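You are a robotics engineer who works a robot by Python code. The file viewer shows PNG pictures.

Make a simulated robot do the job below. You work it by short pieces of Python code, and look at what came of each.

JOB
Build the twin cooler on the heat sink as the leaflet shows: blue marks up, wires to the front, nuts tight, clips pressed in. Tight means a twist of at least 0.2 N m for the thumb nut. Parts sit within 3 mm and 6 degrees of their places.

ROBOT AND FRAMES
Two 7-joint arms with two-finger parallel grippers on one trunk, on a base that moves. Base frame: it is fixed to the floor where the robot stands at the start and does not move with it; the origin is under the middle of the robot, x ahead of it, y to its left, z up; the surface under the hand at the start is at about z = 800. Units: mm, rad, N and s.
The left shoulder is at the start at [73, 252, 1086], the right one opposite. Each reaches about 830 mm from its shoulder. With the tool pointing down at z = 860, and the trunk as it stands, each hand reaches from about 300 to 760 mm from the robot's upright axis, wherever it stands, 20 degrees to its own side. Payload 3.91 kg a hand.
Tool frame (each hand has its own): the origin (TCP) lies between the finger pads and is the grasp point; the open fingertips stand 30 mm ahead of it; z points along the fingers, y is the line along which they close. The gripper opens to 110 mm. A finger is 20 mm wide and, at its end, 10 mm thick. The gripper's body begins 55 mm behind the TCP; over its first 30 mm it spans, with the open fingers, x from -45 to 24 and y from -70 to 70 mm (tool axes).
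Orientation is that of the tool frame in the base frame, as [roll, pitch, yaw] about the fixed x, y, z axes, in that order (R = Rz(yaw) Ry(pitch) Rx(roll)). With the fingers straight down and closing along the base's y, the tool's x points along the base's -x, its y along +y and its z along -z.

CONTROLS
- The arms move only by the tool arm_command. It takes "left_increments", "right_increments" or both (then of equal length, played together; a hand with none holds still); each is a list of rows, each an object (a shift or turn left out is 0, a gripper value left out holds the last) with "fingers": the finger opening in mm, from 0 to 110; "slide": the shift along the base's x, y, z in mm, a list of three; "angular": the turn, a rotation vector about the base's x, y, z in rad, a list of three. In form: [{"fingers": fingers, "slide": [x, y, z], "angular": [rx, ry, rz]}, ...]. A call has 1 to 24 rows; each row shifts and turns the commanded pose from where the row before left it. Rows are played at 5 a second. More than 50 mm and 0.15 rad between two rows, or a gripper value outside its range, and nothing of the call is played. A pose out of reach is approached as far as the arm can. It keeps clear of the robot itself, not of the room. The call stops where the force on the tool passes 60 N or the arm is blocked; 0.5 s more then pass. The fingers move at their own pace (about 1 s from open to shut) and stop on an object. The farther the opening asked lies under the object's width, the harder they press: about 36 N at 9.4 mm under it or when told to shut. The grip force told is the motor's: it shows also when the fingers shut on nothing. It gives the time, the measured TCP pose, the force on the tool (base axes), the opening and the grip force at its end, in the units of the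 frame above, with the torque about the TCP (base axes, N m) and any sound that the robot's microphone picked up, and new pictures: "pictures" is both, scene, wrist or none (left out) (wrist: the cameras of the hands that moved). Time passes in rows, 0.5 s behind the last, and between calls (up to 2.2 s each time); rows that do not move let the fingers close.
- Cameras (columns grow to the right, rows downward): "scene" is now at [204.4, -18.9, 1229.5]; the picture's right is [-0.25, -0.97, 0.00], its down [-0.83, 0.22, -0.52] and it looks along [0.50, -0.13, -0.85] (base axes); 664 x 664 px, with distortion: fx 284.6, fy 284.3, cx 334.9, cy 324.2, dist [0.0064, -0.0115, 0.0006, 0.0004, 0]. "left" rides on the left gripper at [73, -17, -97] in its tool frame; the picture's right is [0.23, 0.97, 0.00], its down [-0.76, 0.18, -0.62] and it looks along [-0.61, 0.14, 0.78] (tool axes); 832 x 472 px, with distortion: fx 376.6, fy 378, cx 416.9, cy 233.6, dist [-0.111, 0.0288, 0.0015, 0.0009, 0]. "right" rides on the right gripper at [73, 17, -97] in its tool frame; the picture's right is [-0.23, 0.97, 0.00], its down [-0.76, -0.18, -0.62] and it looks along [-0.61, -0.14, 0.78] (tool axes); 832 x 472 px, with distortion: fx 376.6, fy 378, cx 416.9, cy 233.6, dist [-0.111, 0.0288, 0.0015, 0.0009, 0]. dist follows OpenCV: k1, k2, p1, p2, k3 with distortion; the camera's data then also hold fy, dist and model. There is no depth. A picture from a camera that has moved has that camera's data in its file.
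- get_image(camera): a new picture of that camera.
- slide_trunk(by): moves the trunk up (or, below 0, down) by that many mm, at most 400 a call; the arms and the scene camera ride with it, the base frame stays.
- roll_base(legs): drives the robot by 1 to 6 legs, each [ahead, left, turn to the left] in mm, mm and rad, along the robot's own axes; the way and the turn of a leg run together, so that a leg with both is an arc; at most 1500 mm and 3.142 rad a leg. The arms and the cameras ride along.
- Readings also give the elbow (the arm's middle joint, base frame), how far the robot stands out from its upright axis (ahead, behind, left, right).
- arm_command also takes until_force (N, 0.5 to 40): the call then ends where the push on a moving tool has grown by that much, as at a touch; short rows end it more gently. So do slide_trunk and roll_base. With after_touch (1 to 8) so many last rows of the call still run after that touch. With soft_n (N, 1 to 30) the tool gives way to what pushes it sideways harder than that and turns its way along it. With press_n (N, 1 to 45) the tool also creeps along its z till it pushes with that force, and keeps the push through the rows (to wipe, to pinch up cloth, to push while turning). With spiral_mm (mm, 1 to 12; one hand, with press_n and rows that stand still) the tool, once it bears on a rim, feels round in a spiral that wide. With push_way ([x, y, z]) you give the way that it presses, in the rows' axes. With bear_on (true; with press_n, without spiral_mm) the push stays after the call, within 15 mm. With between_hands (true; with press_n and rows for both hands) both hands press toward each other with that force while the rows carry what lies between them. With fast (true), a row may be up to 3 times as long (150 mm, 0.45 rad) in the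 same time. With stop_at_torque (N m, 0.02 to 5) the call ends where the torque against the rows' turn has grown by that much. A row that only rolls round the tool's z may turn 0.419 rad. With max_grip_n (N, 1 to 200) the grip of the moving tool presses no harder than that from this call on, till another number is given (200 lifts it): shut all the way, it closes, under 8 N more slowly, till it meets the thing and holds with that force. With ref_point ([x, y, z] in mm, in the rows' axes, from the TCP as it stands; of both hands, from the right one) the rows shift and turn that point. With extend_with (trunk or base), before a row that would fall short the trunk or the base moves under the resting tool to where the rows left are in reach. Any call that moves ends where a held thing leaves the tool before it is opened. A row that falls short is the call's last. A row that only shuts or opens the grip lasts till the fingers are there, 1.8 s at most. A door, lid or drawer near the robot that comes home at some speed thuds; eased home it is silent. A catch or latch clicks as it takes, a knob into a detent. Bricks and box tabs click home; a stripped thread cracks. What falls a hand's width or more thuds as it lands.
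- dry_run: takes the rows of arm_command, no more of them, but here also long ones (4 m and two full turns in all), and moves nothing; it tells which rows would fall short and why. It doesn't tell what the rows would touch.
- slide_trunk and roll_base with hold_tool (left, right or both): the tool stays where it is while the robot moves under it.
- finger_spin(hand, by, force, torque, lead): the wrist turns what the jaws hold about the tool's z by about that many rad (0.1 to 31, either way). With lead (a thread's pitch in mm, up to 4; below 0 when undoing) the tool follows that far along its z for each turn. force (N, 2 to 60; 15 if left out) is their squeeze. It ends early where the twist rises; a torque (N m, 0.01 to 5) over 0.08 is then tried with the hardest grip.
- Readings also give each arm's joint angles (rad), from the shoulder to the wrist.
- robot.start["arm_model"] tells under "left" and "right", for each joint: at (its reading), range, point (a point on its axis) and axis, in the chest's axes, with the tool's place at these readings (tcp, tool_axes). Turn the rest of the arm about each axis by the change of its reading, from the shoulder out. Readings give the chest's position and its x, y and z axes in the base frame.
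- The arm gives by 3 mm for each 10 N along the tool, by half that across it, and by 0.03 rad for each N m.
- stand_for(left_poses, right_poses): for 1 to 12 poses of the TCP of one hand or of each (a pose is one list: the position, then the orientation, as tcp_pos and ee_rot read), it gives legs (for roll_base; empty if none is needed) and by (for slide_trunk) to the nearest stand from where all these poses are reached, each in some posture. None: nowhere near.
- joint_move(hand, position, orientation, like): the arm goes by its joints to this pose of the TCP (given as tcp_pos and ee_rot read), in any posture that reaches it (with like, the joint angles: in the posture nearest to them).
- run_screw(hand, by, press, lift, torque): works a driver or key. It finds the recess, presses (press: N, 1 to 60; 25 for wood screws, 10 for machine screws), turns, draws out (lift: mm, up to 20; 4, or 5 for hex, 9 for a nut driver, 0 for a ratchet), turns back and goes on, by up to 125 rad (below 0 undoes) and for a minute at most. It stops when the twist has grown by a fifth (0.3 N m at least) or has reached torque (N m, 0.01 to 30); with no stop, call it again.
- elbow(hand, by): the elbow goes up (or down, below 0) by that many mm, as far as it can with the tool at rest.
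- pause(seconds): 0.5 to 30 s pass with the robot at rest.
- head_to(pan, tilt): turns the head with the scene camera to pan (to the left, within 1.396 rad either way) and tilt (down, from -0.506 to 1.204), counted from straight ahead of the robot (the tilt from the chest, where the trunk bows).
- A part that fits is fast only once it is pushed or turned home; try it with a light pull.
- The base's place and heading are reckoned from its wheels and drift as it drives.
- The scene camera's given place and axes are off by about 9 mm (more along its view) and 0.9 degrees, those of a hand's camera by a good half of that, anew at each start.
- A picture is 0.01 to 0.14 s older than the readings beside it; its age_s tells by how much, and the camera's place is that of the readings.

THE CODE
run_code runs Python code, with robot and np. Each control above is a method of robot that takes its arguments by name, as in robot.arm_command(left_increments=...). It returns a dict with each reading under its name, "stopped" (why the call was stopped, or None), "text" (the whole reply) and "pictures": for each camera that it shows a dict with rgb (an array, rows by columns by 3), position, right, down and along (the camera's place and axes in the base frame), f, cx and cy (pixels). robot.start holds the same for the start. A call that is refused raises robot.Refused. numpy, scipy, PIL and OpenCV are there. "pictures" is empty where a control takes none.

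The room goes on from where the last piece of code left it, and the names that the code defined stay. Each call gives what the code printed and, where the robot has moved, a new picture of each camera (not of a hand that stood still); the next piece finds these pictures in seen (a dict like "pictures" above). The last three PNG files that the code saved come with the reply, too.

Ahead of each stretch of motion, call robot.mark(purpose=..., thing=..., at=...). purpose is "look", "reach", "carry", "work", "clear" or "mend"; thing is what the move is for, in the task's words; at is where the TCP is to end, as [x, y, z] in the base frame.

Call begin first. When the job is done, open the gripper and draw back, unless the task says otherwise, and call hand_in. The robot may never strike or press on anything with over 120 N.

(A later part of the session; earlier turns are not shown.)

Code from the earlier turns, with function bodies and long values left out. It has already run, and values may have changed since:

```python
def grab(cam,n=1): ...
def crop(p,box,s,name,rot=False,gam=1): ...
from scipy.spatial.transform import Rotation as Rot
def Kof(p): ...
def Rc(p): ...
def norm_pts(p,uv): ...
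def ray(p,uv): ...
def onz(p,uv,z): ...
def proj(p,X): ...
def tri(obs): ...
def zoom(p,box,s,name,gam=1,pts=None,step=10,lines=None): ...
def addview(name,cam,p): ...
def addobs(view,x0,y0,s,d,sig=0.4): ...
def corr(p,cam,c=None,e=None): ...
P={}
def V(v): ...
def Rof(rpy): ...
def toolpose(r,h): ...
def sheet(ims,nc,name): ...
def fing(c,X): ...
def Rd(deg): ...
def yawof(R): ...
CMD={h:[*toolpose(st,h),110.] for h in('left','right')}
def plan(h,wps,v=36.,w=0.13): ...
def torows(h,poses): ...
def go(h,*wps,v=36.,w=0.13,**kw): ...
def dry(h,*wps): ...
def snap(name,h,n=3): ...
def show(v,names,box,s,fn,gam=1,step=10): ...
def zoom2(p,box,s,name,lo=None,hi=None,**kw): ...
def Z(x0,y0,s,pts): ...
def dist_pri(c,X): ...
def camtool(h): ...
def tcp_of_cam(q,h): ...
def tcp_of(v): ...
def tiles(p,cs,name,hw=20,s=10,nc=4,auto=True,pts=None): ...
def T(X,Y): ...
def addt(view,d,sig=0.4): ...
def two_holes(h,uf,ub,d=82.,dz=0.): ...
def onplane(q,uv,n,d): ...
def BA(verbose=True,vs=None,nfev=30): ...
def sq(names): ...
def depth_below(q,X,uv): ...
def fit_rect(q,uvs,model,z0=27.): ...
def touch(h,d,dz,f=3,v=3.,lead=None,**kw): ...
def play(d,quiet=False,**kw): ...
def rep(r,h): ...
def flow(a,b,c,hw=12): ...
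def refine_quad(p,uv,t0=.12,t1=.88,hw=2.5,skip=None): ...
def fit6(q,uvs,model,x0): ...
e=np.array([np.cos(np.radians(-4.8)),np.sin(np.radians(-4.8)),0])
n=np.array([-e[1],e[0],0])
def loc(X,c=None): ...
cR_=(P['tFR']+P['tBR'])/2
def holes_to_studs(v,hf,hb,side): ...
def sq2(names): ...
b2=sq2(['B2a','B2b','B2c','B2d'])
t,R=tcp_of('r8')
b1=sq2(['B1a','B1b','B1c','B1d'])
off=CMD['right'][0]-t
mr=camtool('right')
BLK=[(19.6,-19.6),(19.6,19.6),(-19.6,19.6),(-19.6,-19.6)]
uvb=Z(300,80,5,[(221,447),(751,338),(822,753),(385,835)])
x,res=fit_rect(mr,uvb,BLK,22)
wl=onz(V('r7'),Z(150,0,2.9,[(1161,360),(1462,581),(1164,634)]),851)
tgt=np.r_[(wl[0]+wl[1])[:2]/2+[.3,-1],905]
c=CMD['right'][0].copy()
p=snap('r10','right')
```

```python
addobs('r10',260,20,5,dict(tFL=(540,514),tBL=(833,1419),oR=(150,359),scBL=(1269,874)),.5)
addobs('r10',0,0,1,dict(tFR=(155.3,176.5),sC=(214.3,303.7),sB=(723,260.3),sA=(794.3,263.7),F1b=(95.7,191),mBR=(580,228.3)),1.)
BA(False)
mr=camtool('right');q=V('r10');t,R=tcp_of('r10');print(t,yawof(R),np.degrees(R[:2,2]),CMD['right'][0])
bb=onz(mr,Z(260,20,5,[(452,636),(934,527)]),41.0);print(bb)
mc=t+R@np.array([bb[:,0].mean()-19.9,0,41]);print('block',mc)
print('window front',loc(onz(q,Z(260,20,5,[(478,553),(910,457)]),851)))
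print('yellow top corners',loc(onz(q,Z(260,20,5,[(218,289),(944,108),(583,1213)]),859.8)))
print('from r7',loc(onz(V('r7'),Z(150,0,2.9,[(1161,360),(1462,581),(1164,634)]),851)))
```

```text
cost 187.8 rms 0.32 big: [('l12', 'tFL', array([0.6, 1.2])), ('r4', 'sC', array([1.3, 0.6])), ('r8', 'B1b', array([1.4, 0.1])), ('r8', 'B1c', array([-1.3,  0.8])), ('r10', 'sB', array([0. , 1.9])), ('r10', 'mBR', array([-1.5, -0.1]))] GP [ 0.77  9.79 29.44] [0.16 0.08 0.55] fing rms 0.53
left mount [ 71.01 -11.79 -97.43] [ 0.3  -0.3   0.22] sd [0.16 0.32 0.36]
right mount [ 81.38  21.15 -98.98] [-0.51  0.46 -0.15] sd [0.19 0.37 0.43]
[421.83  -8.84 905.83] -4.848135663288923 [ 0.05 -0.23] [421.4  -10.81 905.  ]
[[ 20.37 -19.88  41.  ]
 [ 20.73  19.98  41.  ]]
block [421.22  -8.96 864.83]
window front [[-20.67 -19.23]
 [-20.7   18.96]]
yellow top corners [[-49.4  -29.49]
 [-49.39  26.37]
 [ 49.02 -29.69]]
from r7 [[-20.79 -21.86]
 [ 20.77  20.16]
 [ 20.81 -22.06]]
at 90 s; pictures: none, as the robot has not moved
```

```python
d=0.0*e-1.45*n
r=touch('right',d[:2],28,f=4,v=4,lead=5)
p=snap('r11','right')
zoom(p,(260,20,560,320),5,'a.png',step=20)
```

```text
[92.0] right pos [421.5 -10.9 883.2] cmd-err [0.23 1.36 6.2 ] yaw -4.85 tilt [ 0.17 -0.05] F [-0.1, 0.6, 0.5] T [0.02, -0.02, 0.02] w 39.5 gf 24.0
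    ["right joints allow a turn about the tool's z of: [1.396, -4.538]", "stopped in row 9 (right hand): the force on the tool changed by as much as was asked; the commanded pose now lies on the row's line, as far along as the tool got"]
r11 mount [ 73.21  15.79 -95.93] [ 0.09  0.09 -0.03]
at 92 s; pictures: scene, right, a.png
```

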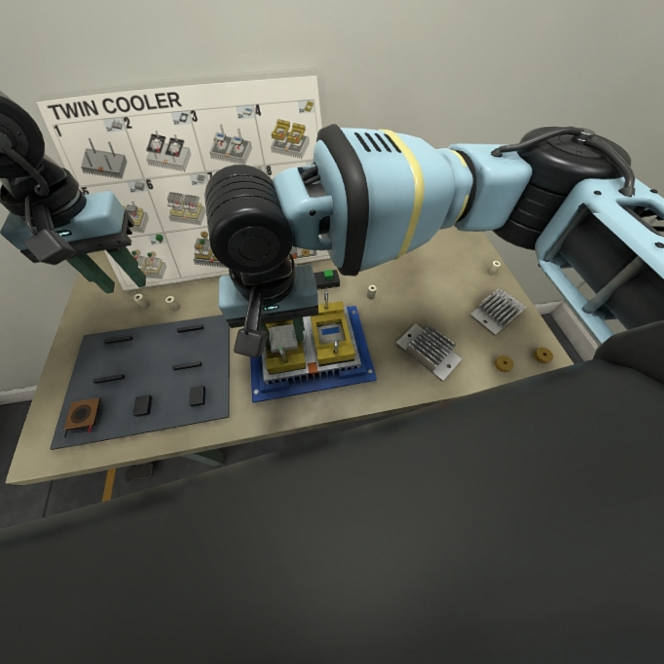

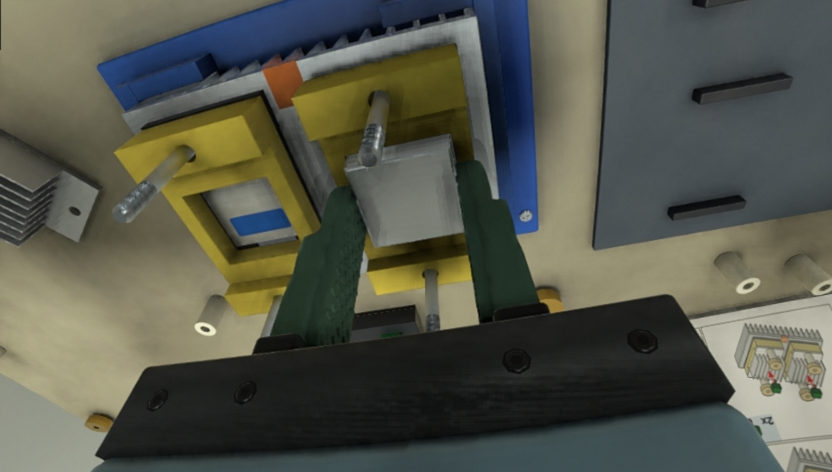

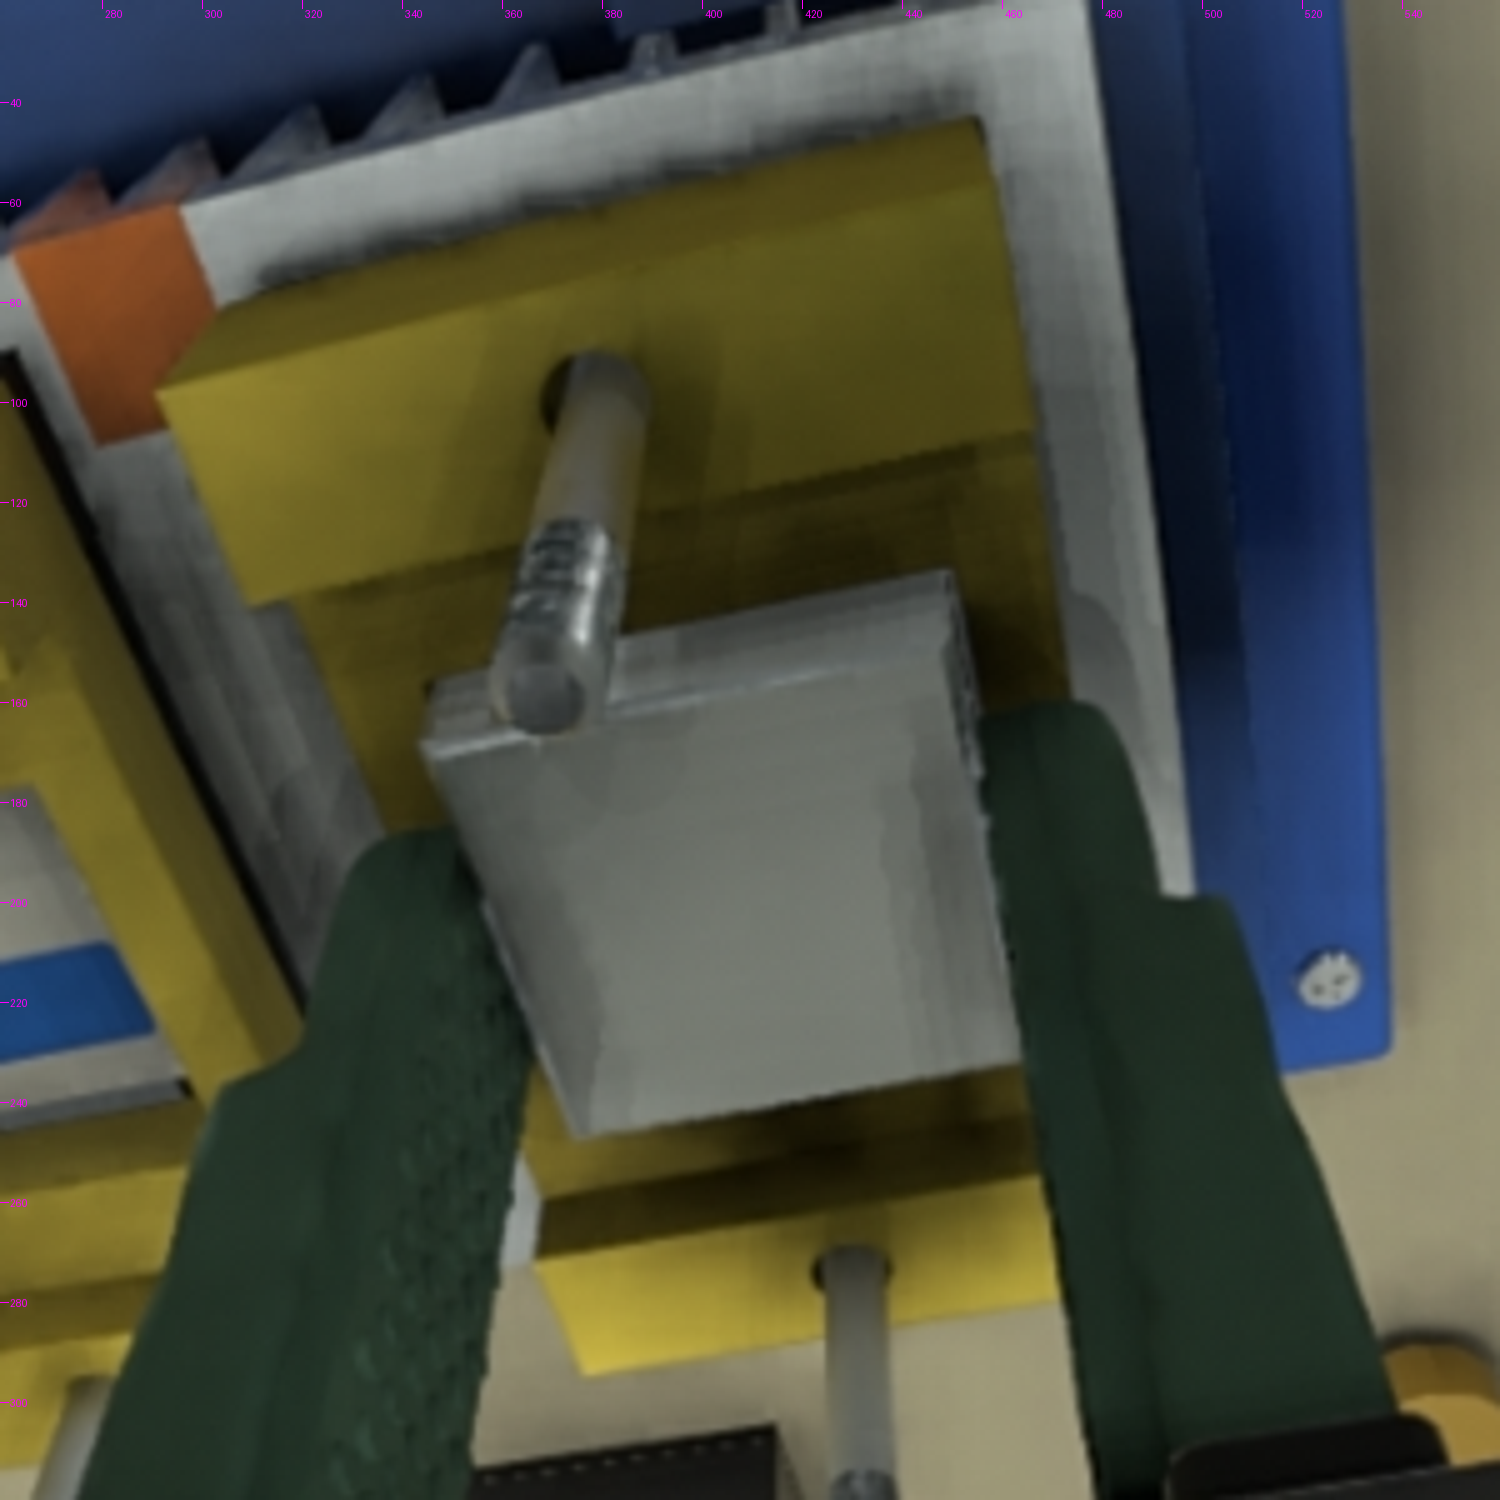

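```python
robot.mark(purpose='clear',thing='aluminium block',at=[421.3,-12.3,940])
r=go('right',(None,None,50))
def Rt(yaw,th): return Rot.from_euler('z',yaw,degrees=True).as_matrix()@Rot.from_euler('y',-th,degrees=True).as_matrix()@np.diag([-1.,1,-1])
b2=sq2(['B2a','B2b','B2c','B2d']);print(b2)
for th in(8,11,14):
    Rb=Rt(b2[1],th); tip=np.r_[b2[0][:2],820-6.3]; g=tip-Rb[:,2]*30
    print(th,g);dry('right',([430,-40,945],),(g+[-10,0,60],Rb),(g+[0,0,25],),(g,),(g+[-10,0,60],),([420,-100,960],Rt(-4.8,th)),([409,-86,882],))
```

```text
[92.5] right pos [421.5 -10.9 883.2] cmd-err [0.23 1.36 0.  ] yaw -4.85 tilt [ 0.17 -0.05] F [0.6, -0.5, -0.3] T [-0.02, 0.01, 0.02] w 50.2 gf 0.0
    ["right joints allow a turn about the tool's z of: [1.396, -4.538]"]
(array([ 717.31, -427.96,  819.3 ]), np.float64(-15.114525238666527))
8 [ 713.28 -426.87  843.41]
every row is in reach
11 [ 711.78 -426.47  843.15]
every row is in reach
14 [ 710.3  -426.07  842.81]
every row is in reach
at 93 s; pictures: scene, right
```

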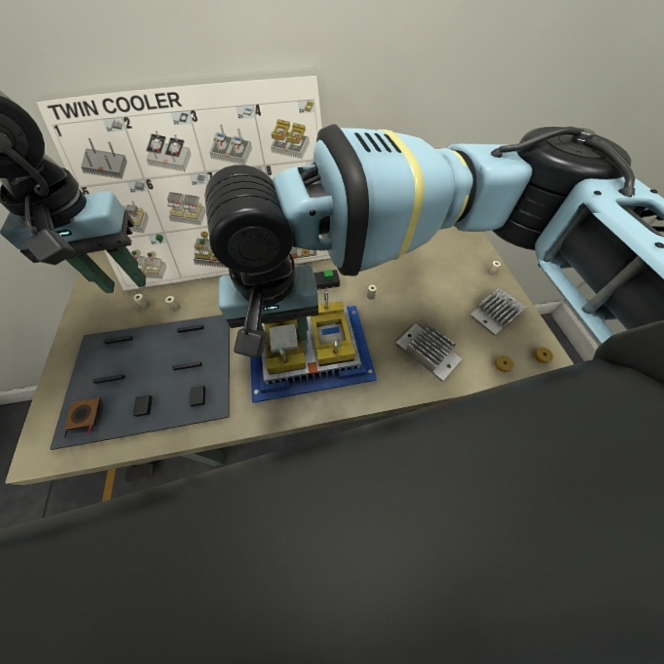

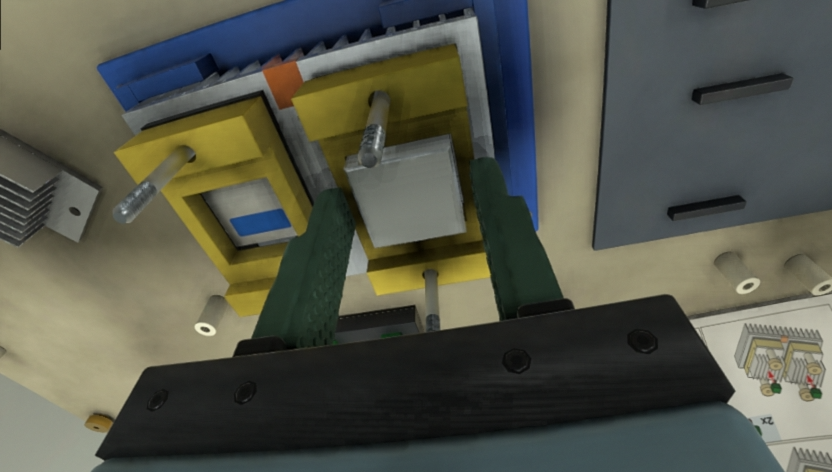

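```python
TH=10.
Rb=Rt(b2[1],TH); tip=np.r_[b2[0][:2],820-6.3]; g=tip-Rb[:,2]*30
robot.mark(purpose='reach',thing='second aluminium block',at=g.tolist())
c=CMD['right'][0].copy()
r=go('right',([c[0],c[1],920],),([c[0]+5,c[1]-20,942],None,56),([500,-170,942],),(g+[-25,20,65],Rb),(g+[0,0,26],),v=38)
p=snap('r12','right')
show('r12',['B2a','B2b','B2c','B2d','nB'],(150,0,550,280),4,'a.png',step=20)
```

```text
[96.4] right pos [ 712.3 -427.9  870. ] cmd-err [ 0.02 -1.3   0.76] yaw -15.05 tilt [ 9.35 -2.55] F [-0.3, 0.2, 0.3] T [-0.02, -0.02, -0.03] w 56.3 gf 0.0
    ["right joints allow a turn about the tool's z of: [2.618, -3.316]"]
r12 mount [ 71.53  15.35 -96.2 ] [-0.08  0.05  0.1 ]
at 96 s; pictures: scene, right, a.png
```

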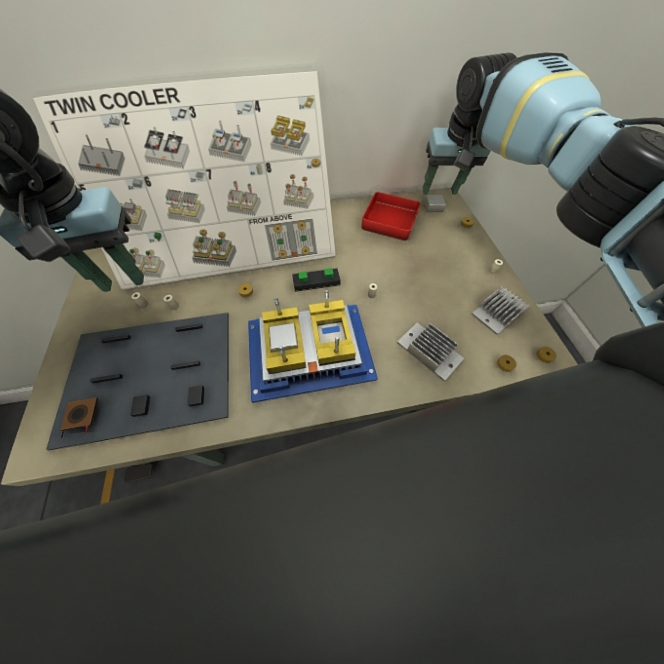

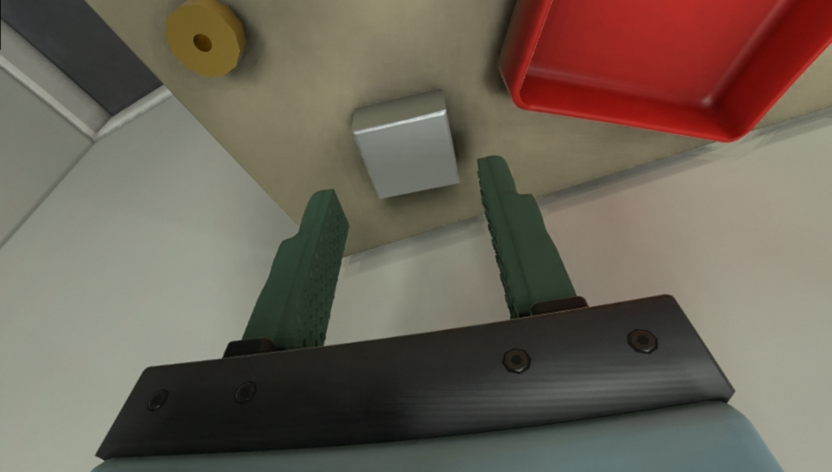

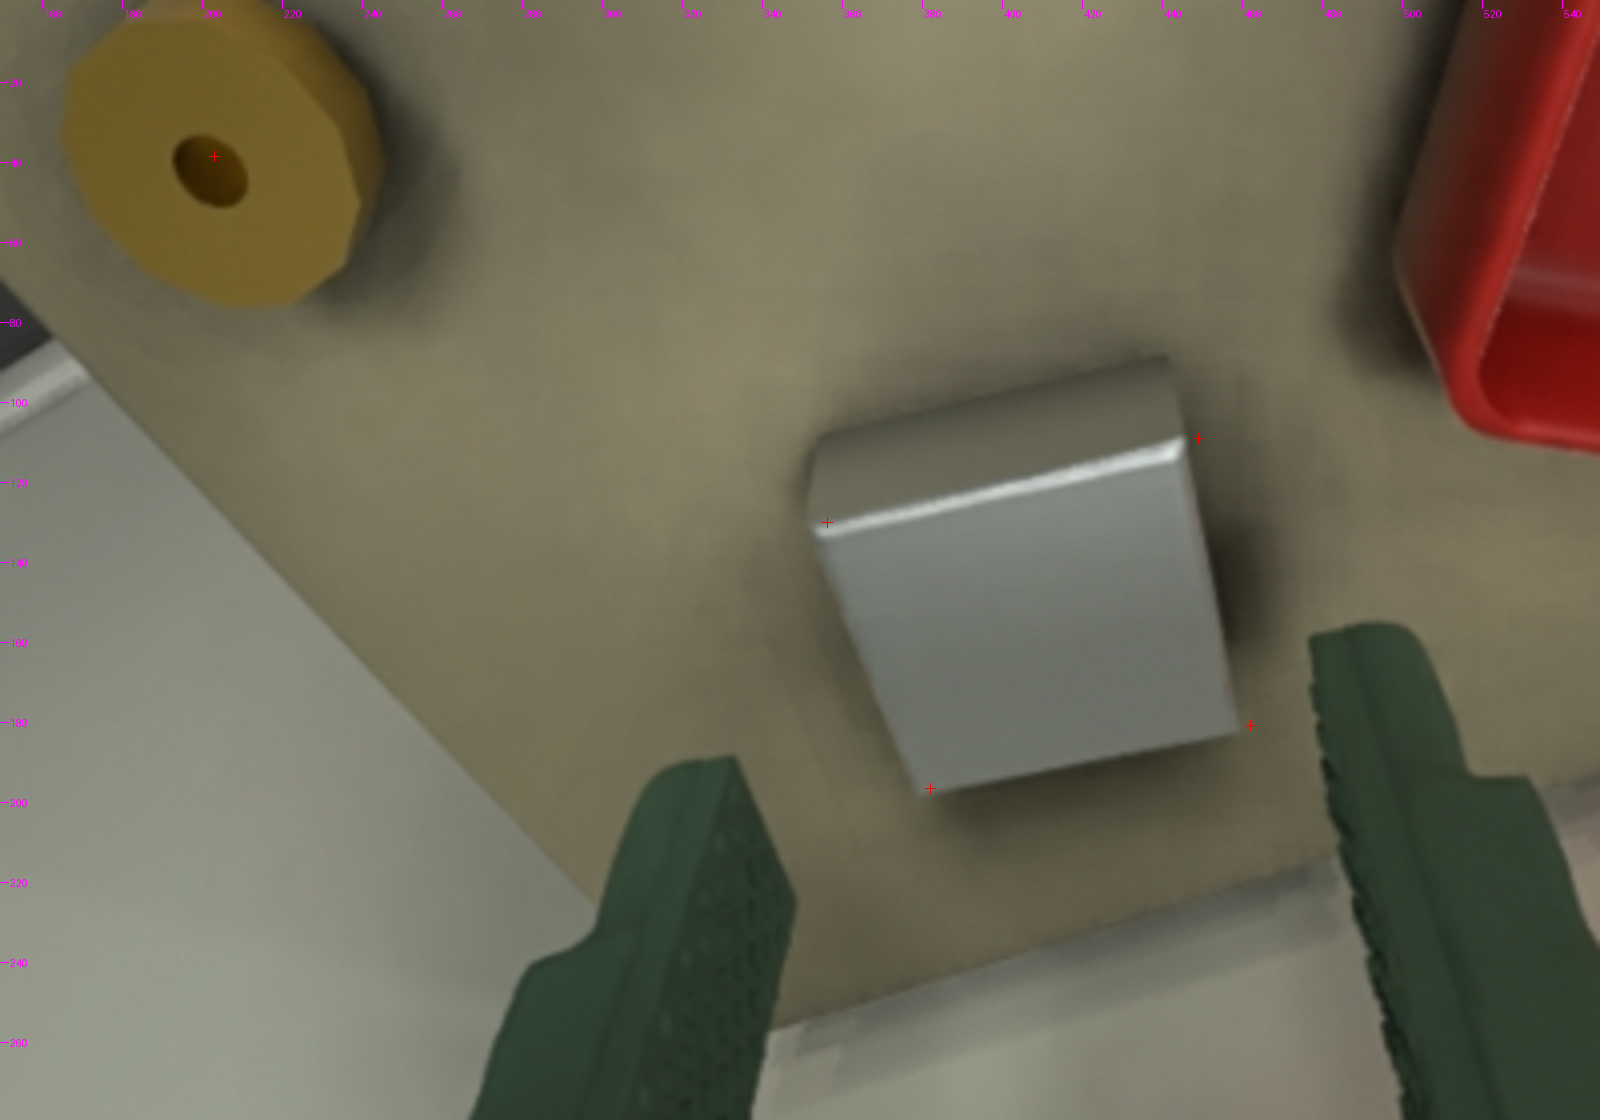

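```python
addobs('r12',150,0,4,dict(B2c=(816,532),B2d=(1182,446),B2a=(1238,733),B2b=(920,797)),.7);addobs('r12',150,0,4,dict(nB=(210,171)))
BA(['nB'])
t,R=tcp_of('r12');b2=sq2(['B2a','B2b','B2c','B2d']);print(t,yawof(R),b2)
off=CMD['right'][0]-t
tip=np.r_[b2[0][:2],820-6.3]; g=tip-R[:,2]*30
r=go('right',(g+off,None,50),v=14)
Rgrip=toolpose(r,'right')[1]
r=go('right',(None,None,30),max_grip_n=25)
p=snap('r13','right')
zoom(p,(300,80,540,300),5,'a.png',step=20)
```

```text
cost 189.7 rms 0.32 big: [('l12', 'tFL', array([0.6, 1.2])), ('r4', 'sC', array([1.3, 0.6])), ('r8', 'B1b', array([1.4, 0. ])), ('r8', 'B1c', array([-1.3,  0.8])), ('r10', 'sB', array([0. , 1.9])), ('r10', 'mBR', array([-1.6, -0.1]))] GP [ 0.8   9.79 29.46] [0.15 0.08 0.55] fing rms 0.53
left mount [ 71.04 -11.78 -97.5 ] [ 0.31 -0.31  0.22] sd [0.16 0.32 0.35]
right mount [ 81.42  21.2  -99.11] [-0.49  0.45 -0.15] sd [0.19 0.36 0.42]
nB [ 636.48 -470.79  812.85] [0.62 0.54 0.55]
[ 713.53 -428.89  869.27] -15.128713907315358 (array([ 717.34, -428.52,  819.31]), np.float64(-14.908105366930075))
[97.4] right pos [ 713.  -425.5  843.2] cmd-err [ 1.79 -0.55 -0.05] yaw -14.99 tilt [ 9.72 -2.7 ] F [-0.2, 0.8, -0.7] T [0.0, -0.01, -0.04] w 50.4 gf 0.0
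    ["right joints allow a turn about the tool's z of: [2.618, -3.316]"]
[98.1] right pos [ 713.2 -425.3  843.5] cmd-err [ 1.99 -0.35  0.25] yaw -14.99 tilt [ 9.72 -2.7 ] F [-0.5, -0.3, 0.1] T [0.01, 0.01, -0.01] w 39.4 gf 24.8
    ["right joints allow a turn about the tool's z of: [2.618, -3.316]"]
r13 mount [ 73.79  17.28 -96.12] [ 0.07  0.12 -0.07]
at 98 s; pictures: scene, right, a.png
```

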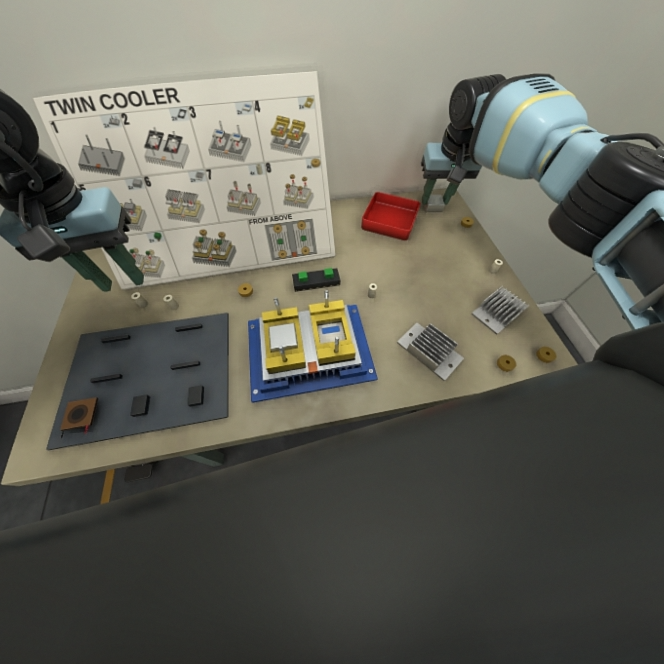

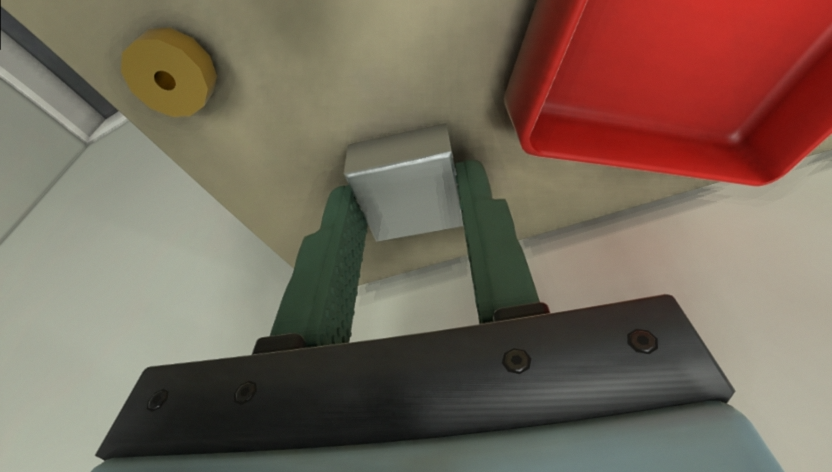

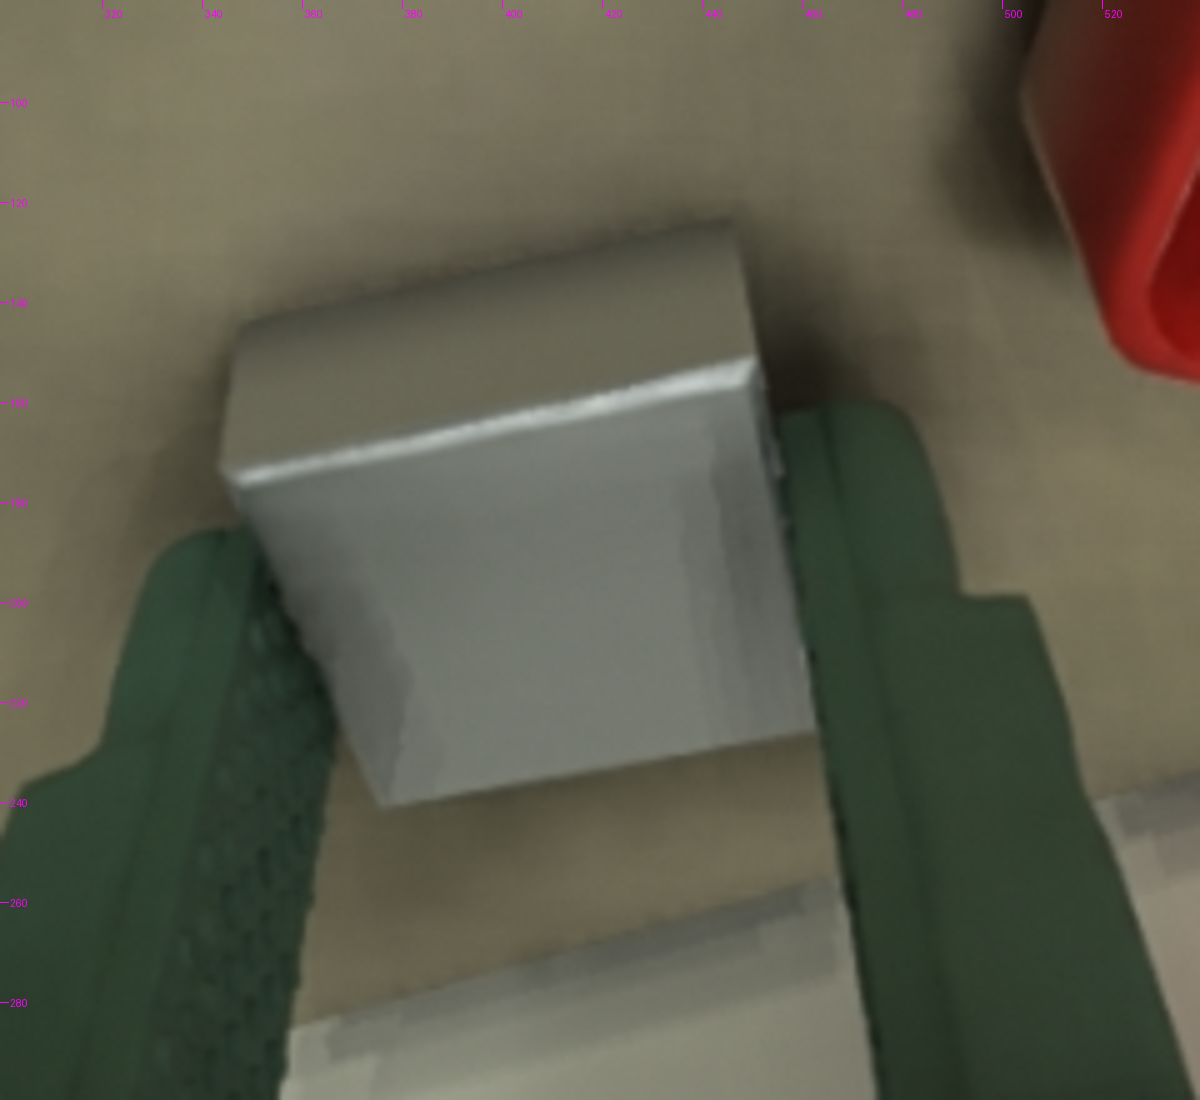

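```python
addobs('r13',0,0,1,dict(nB=(164.7,80.5)),.8)
BA(False)
q=V('r13');t,R=tcp_of('r13')
top=onz(q,Z(300,80,5,[(229,476),(756,368),(818,732),(383,807)]),819.3);bot=onz(q,Z(300,80,5,[(241,325),(731,217)]),800.5)
print(top,bot,np.linalg.norm(top[0]-top[1]),np.linalg.norm(bot[0]-bot[1]))
fw=np.array([np.cos(np.radians(-15)),np.sin(np.radians(-15)),0])
cb1=np.r_[top.mean(0)[:2],800];cb2=np.r_[(bot.mean(0)+20*fw)[:2],800];print(cb1,cb2)
bt=R.T@((cb1+cb2)/2-t);print('block bottom centre in tool',bt)
Rp=Rt(-4.8,TH)
tgt=np.r_[cR_[:2]+[.6,-1.0],865]-Rp@bt
robot.mark(purpose='carry',thing='second aluminium block',at=(tgt-[0,0,25]).tolist())
c=CMD['right'][0].copy()
r=go('right',(c+[0,0,28],),(c+[-35,15,75],),([480,-200,955],Rp),(tgt+[0,-20,46],),(tgt+[0,0,36],),(tgt,),v=32)
p=snap('r14','right')
zoom(p,(260,20,560,320),5,'a.png',step=20)
q=V('r14'); nm=['tFL','tBL','tFR','tBR','oL','pFR','scFR','scBR','F1b','mBR','nA','sD']
tiles(p,list(proj(q,[P[n_] for n_ in nm])),'b.png')
```

```text
cost 189.9 rms 0.32 big: [('l12', 'tFL', array([0.6, 1.2])), ('r4', 'sC', array([1.3, 0.6])), ('r8', 'B1b', array([1.4, 0. ])), ('r8', 'B1c', array([-1.3,  0.8])), ('r10', 'sB', array([0. , 1.9])), ('r10', 'mBR', array([-1.6, -0.1]))] GP [ 0.79  9.79 29.44] [0.15 0.08 0.55] fing rms 0.53
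left mount [ 71.02 -11.77 -97.48] [ 0.31 -0.31  0.23] sd [0.16 0.32 0.35]
right mount [ 81.38  21.19 -99.09] [-0.49  0.45 -0.14] sd [0.19 0.36 0.41]
[[ 693.59 -439.72  819.3 ]
 [ 703.63 -402.18  819.3 ]
 [ 741.11 -412.83  819.3 ]
 [ 730.96 -449.9   819.3 ]] [[ 693.39 -440.48  800.5 ]
 [ 703.45 -402.1   800.5 ]] 38.855361125689406 39.67774794482928
[ 717.32 -426.16  800.  ] [ 717.74 -426.47  800.  ]
block bottom centre in tool [ 3.25  0.19 42.49]
[102.3] right pos [413.  -85.8 908.8] cmd-err [2.12 1.34 1.39] yaw -4.79 tilt [ 9.97 -1.1 ] F [-0.2, 0.1, -0.9] T [-0.03, -0.02, -0.01] w 39.4 gf 24.5
    ["right joints allow a turn about the tool's z of: [1.222, -4.712]"]
r14 mount [ 73.47  15.66 -96.73] [-0.    0.08 -0.07]
at 102 s; pictures: scene, right, a.png, b.png
```

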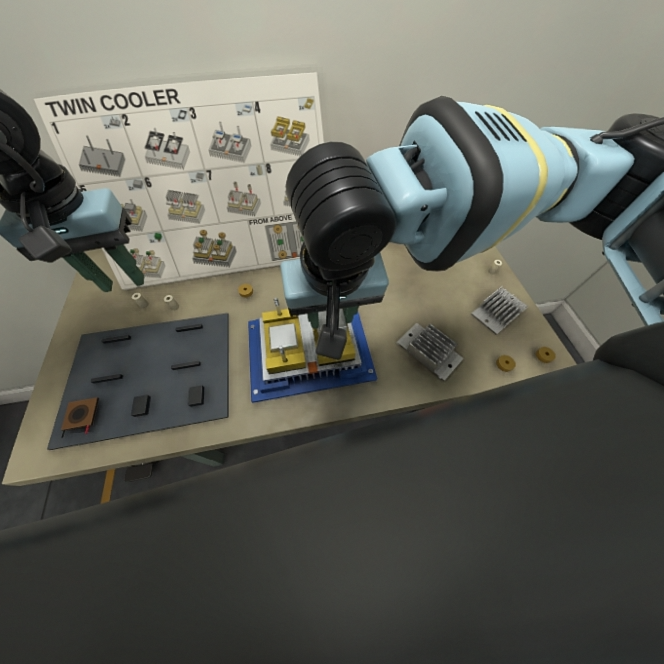

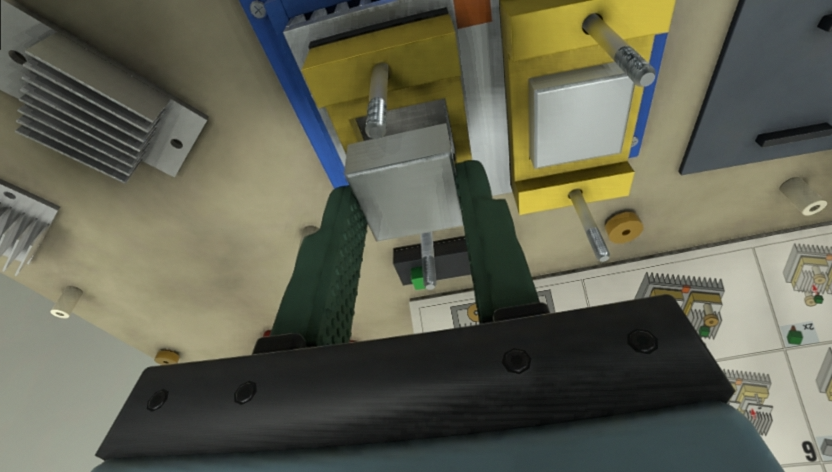

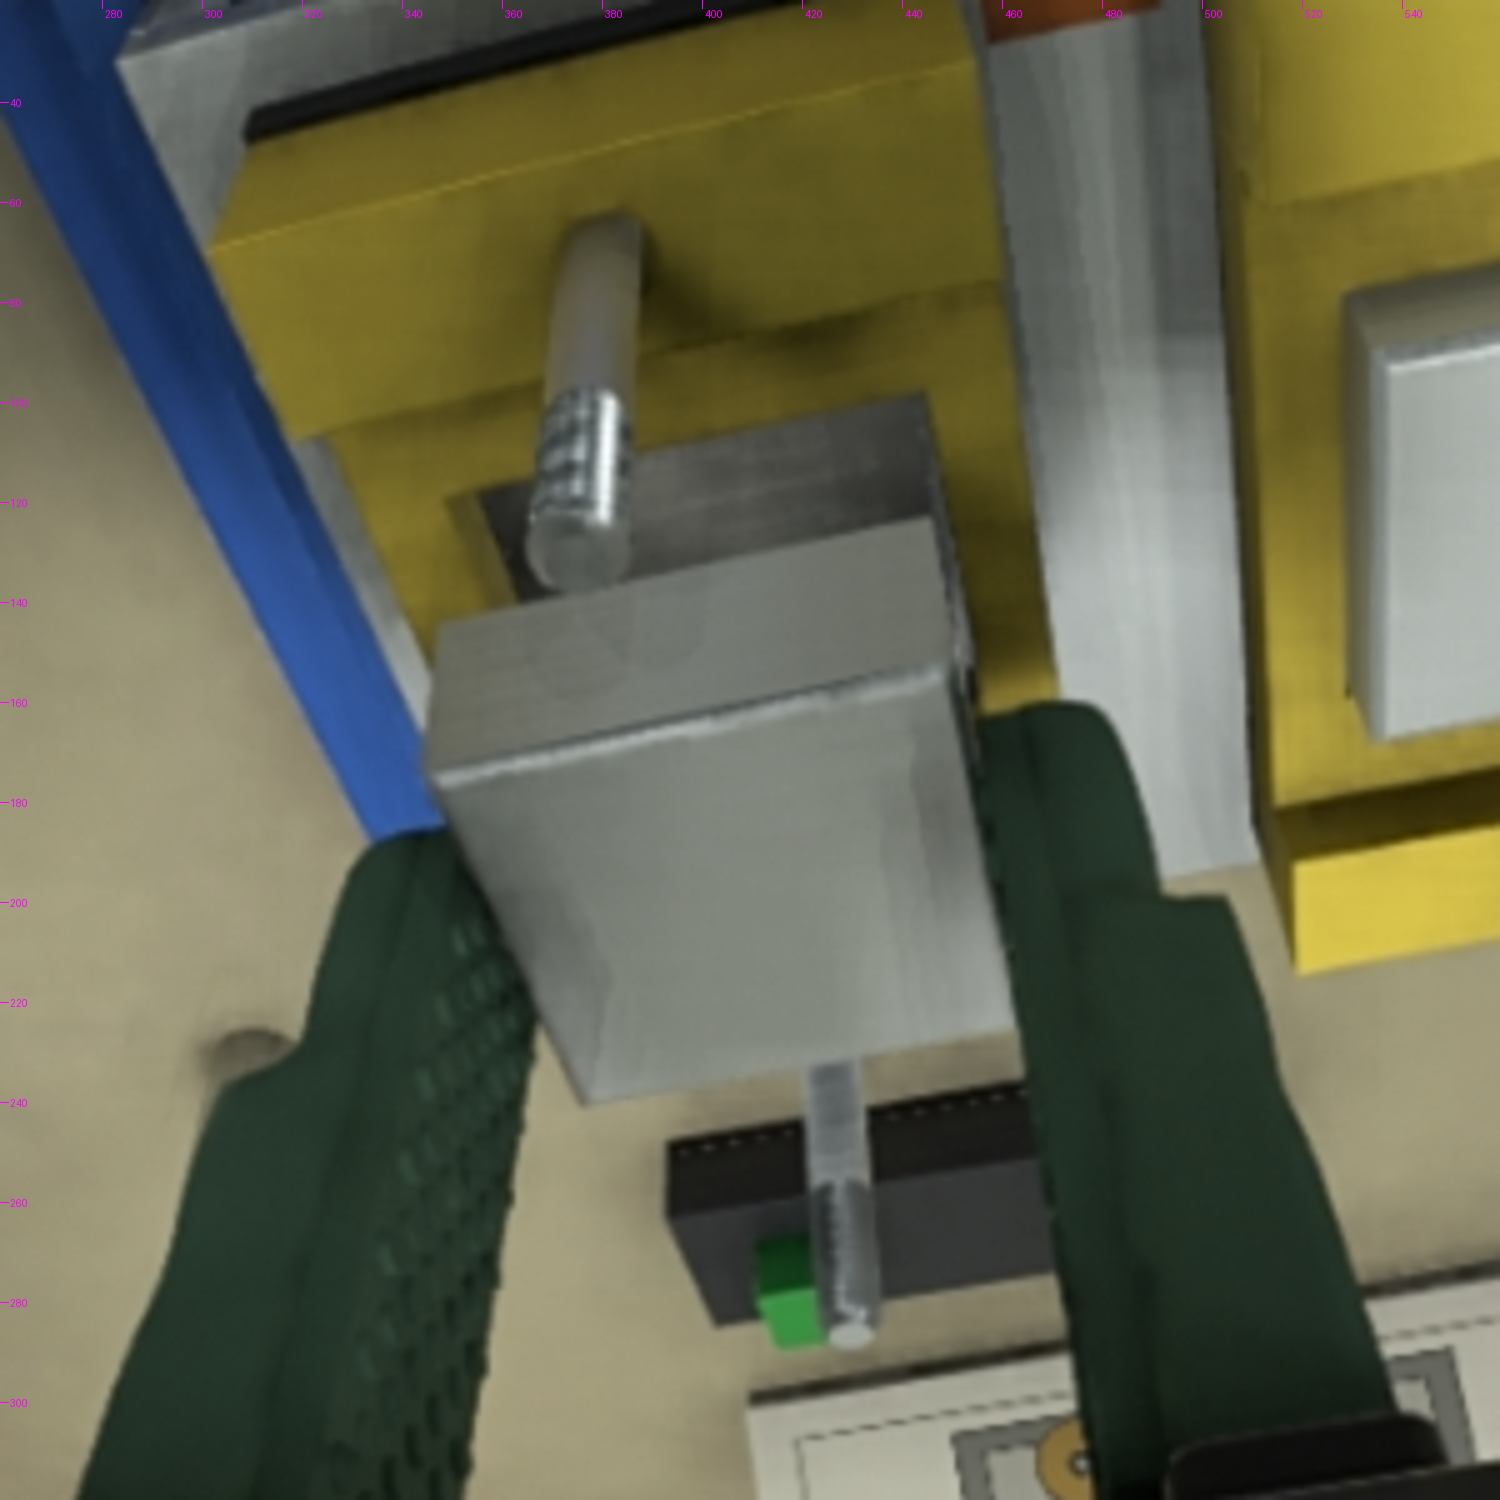

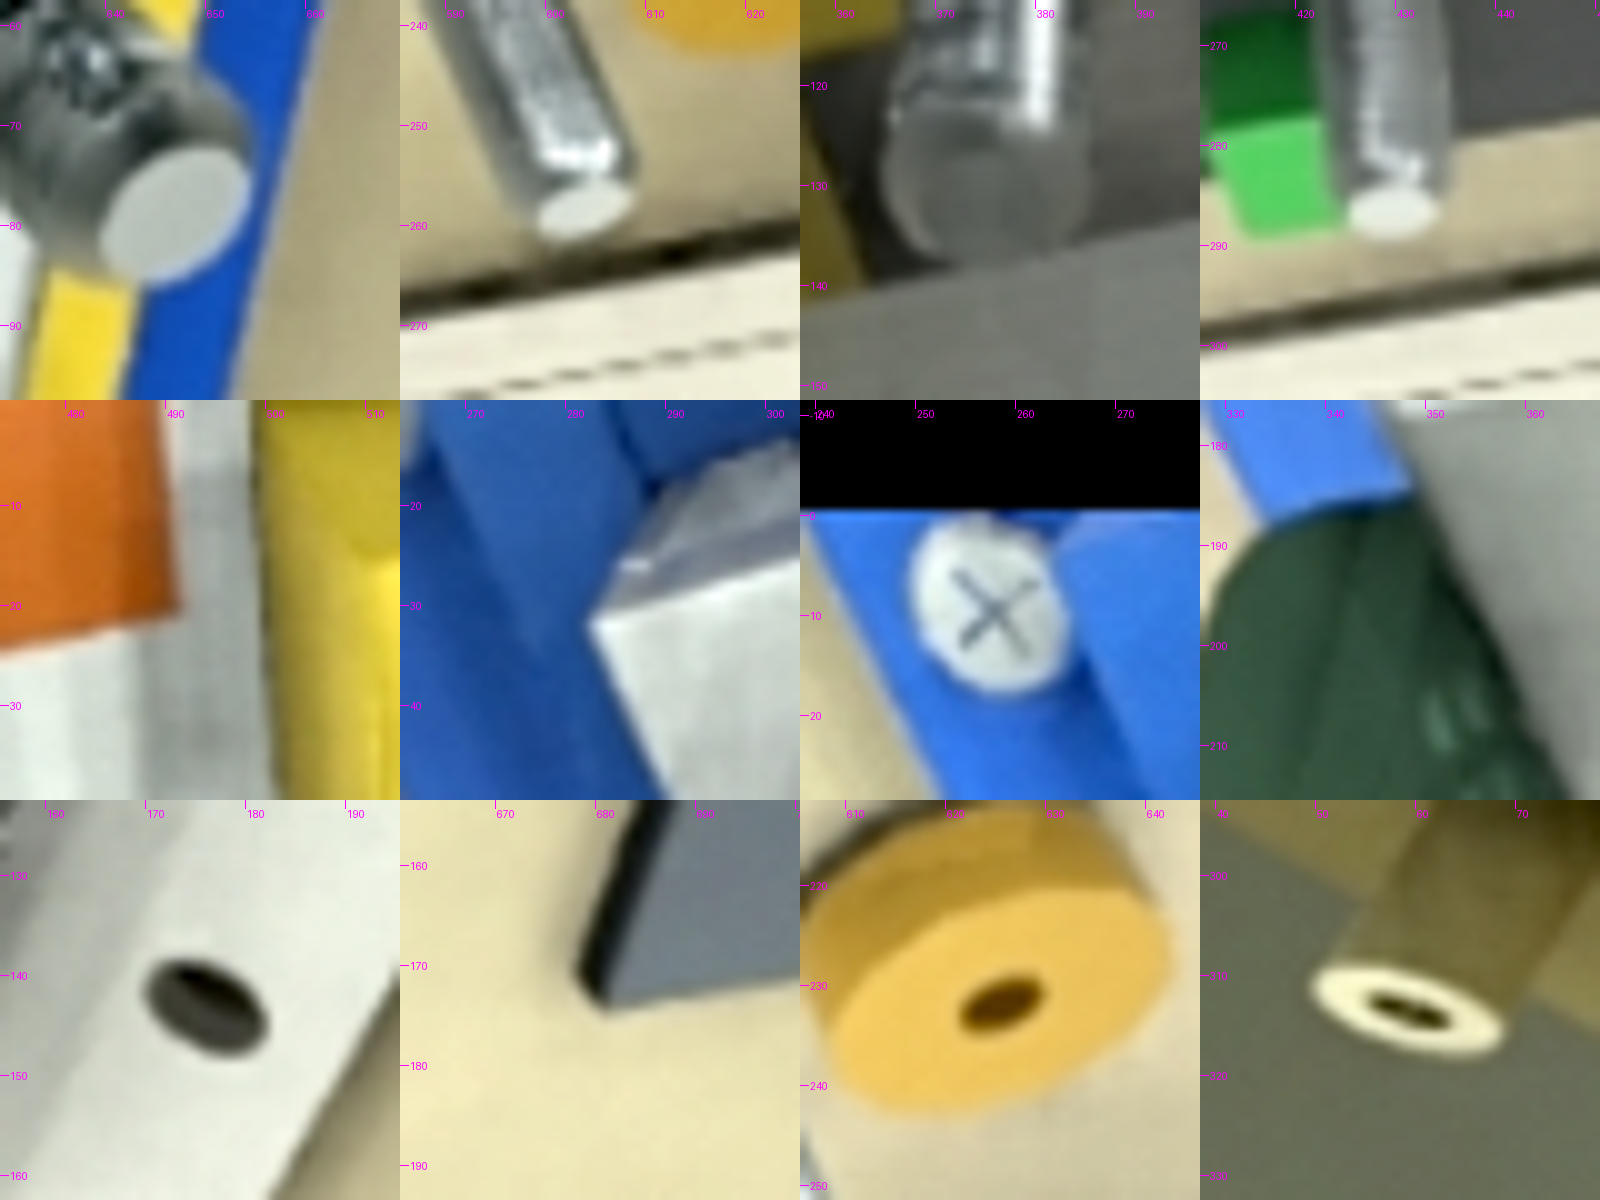

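```python
addt('r14',dict(tFL=(176,215),tBL=(585,210),tBR=(1393,214),oL=(183,614),pFR=(589,623),scFR=(992,608),F1b=(206,1008),mBR=(603,1016),nA=(1002,1005),sD=(1409,1010)))
BA(False)
q=V('r14');t,R=tcp_of('r14');print(t,yawof(R),np.degrees(R[:2,2]),CMD['right'][0])
mc=t+R@bt;print('block',mc)
print('block front bottom',loc(onz(q,Z(260,20,5,[(441,624),(931,516)]),mc[2]+.5)))
W=loc(onz(q,Z(260,20,5,[(446,500),(928,391)]),851));print('window front',W)
Y=loc(onz(q,Z(260,20,5,[(208,250),(975,57)]),859.8));print('yellow top corners',Y)
d=((W[:,0].mean()+20.7+Y[:,0].mean()+49)/2)*e+((W[:,1].mean()+Y[:,1].mean())/2)*n;print(d)
```

```text
cost 193.5 rms 0.32 big: [('l12', 'tFL', array([0.6, 1.2])), ('r4', 'sC', array([1.3, 0.6])), ('r8', 'B1b', array([1.4, 0. ])), ('r8', 'B1c', array([-1.3,  0.8])), ('r10', 'sB', array([0.1, 1.9])), ('r10', 'mBR', array([-1.5,  0. ]))] GP [ 0.8   9.79 29.48] [0.15 0.08 0.55] fing rms 0.53
left mount [ 71.04 -11.8  -97.48] [ 0.3  -0.3   0.22] sd [0.15 0.32 0.35]
right mount [ 81.37  21.22 -99.1 ] [-0.48  0.44 -0.15] sd [0.18 0.36 0.41]
[412.75 -86.27 908.07] -4.753717686728117 [ 9.84 -1.15] [410.88 -87.14 907.41]
block [416.87 -86.66 865.66]
block front bottom [[-19.75 -19.89]
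 [-19.97  19.8 ]]
window front [[-21.76 -20.17]
 [-21.86  21.26]]
yellow top corners [[-50.76 -27.1 ]
 [-50.86  28.58]]
[-1.4   0.77  0.  ]
at 102 s; pictures: none, as the robot has not moved
```

```python
d=-1.3*e+.62*n
r=touch('right',d[:2],28,f=4,v=4,lead=5)
p=snap('r15','right')
zoom(p,(260,20,660,320),4,'a.png',step=20)
```

```text
[104.7] right pos [410.2 -86.1 885.4] cmd-err [0.57 0.31 5.99] yaw -4.79 tilt [10.03 -1.1 ] F [1.5, -0.3, 0.4] T [-0.04, -0.01, 0.0] w 39.4 gf 24.3
    ["right joints allow a turn about the tool's z of: [1.396, -4.712]", "stopped in row 9 (right hand): the force on the tool changed by as much as was asked; the commanded pose now lies on the row's line, as far along as the tool got"]
r15 mount [ 73.56  16.28 -94.91] [-0.05  0.1  -0.  ]
at 105 s; pictures: scene, right, a.png
```

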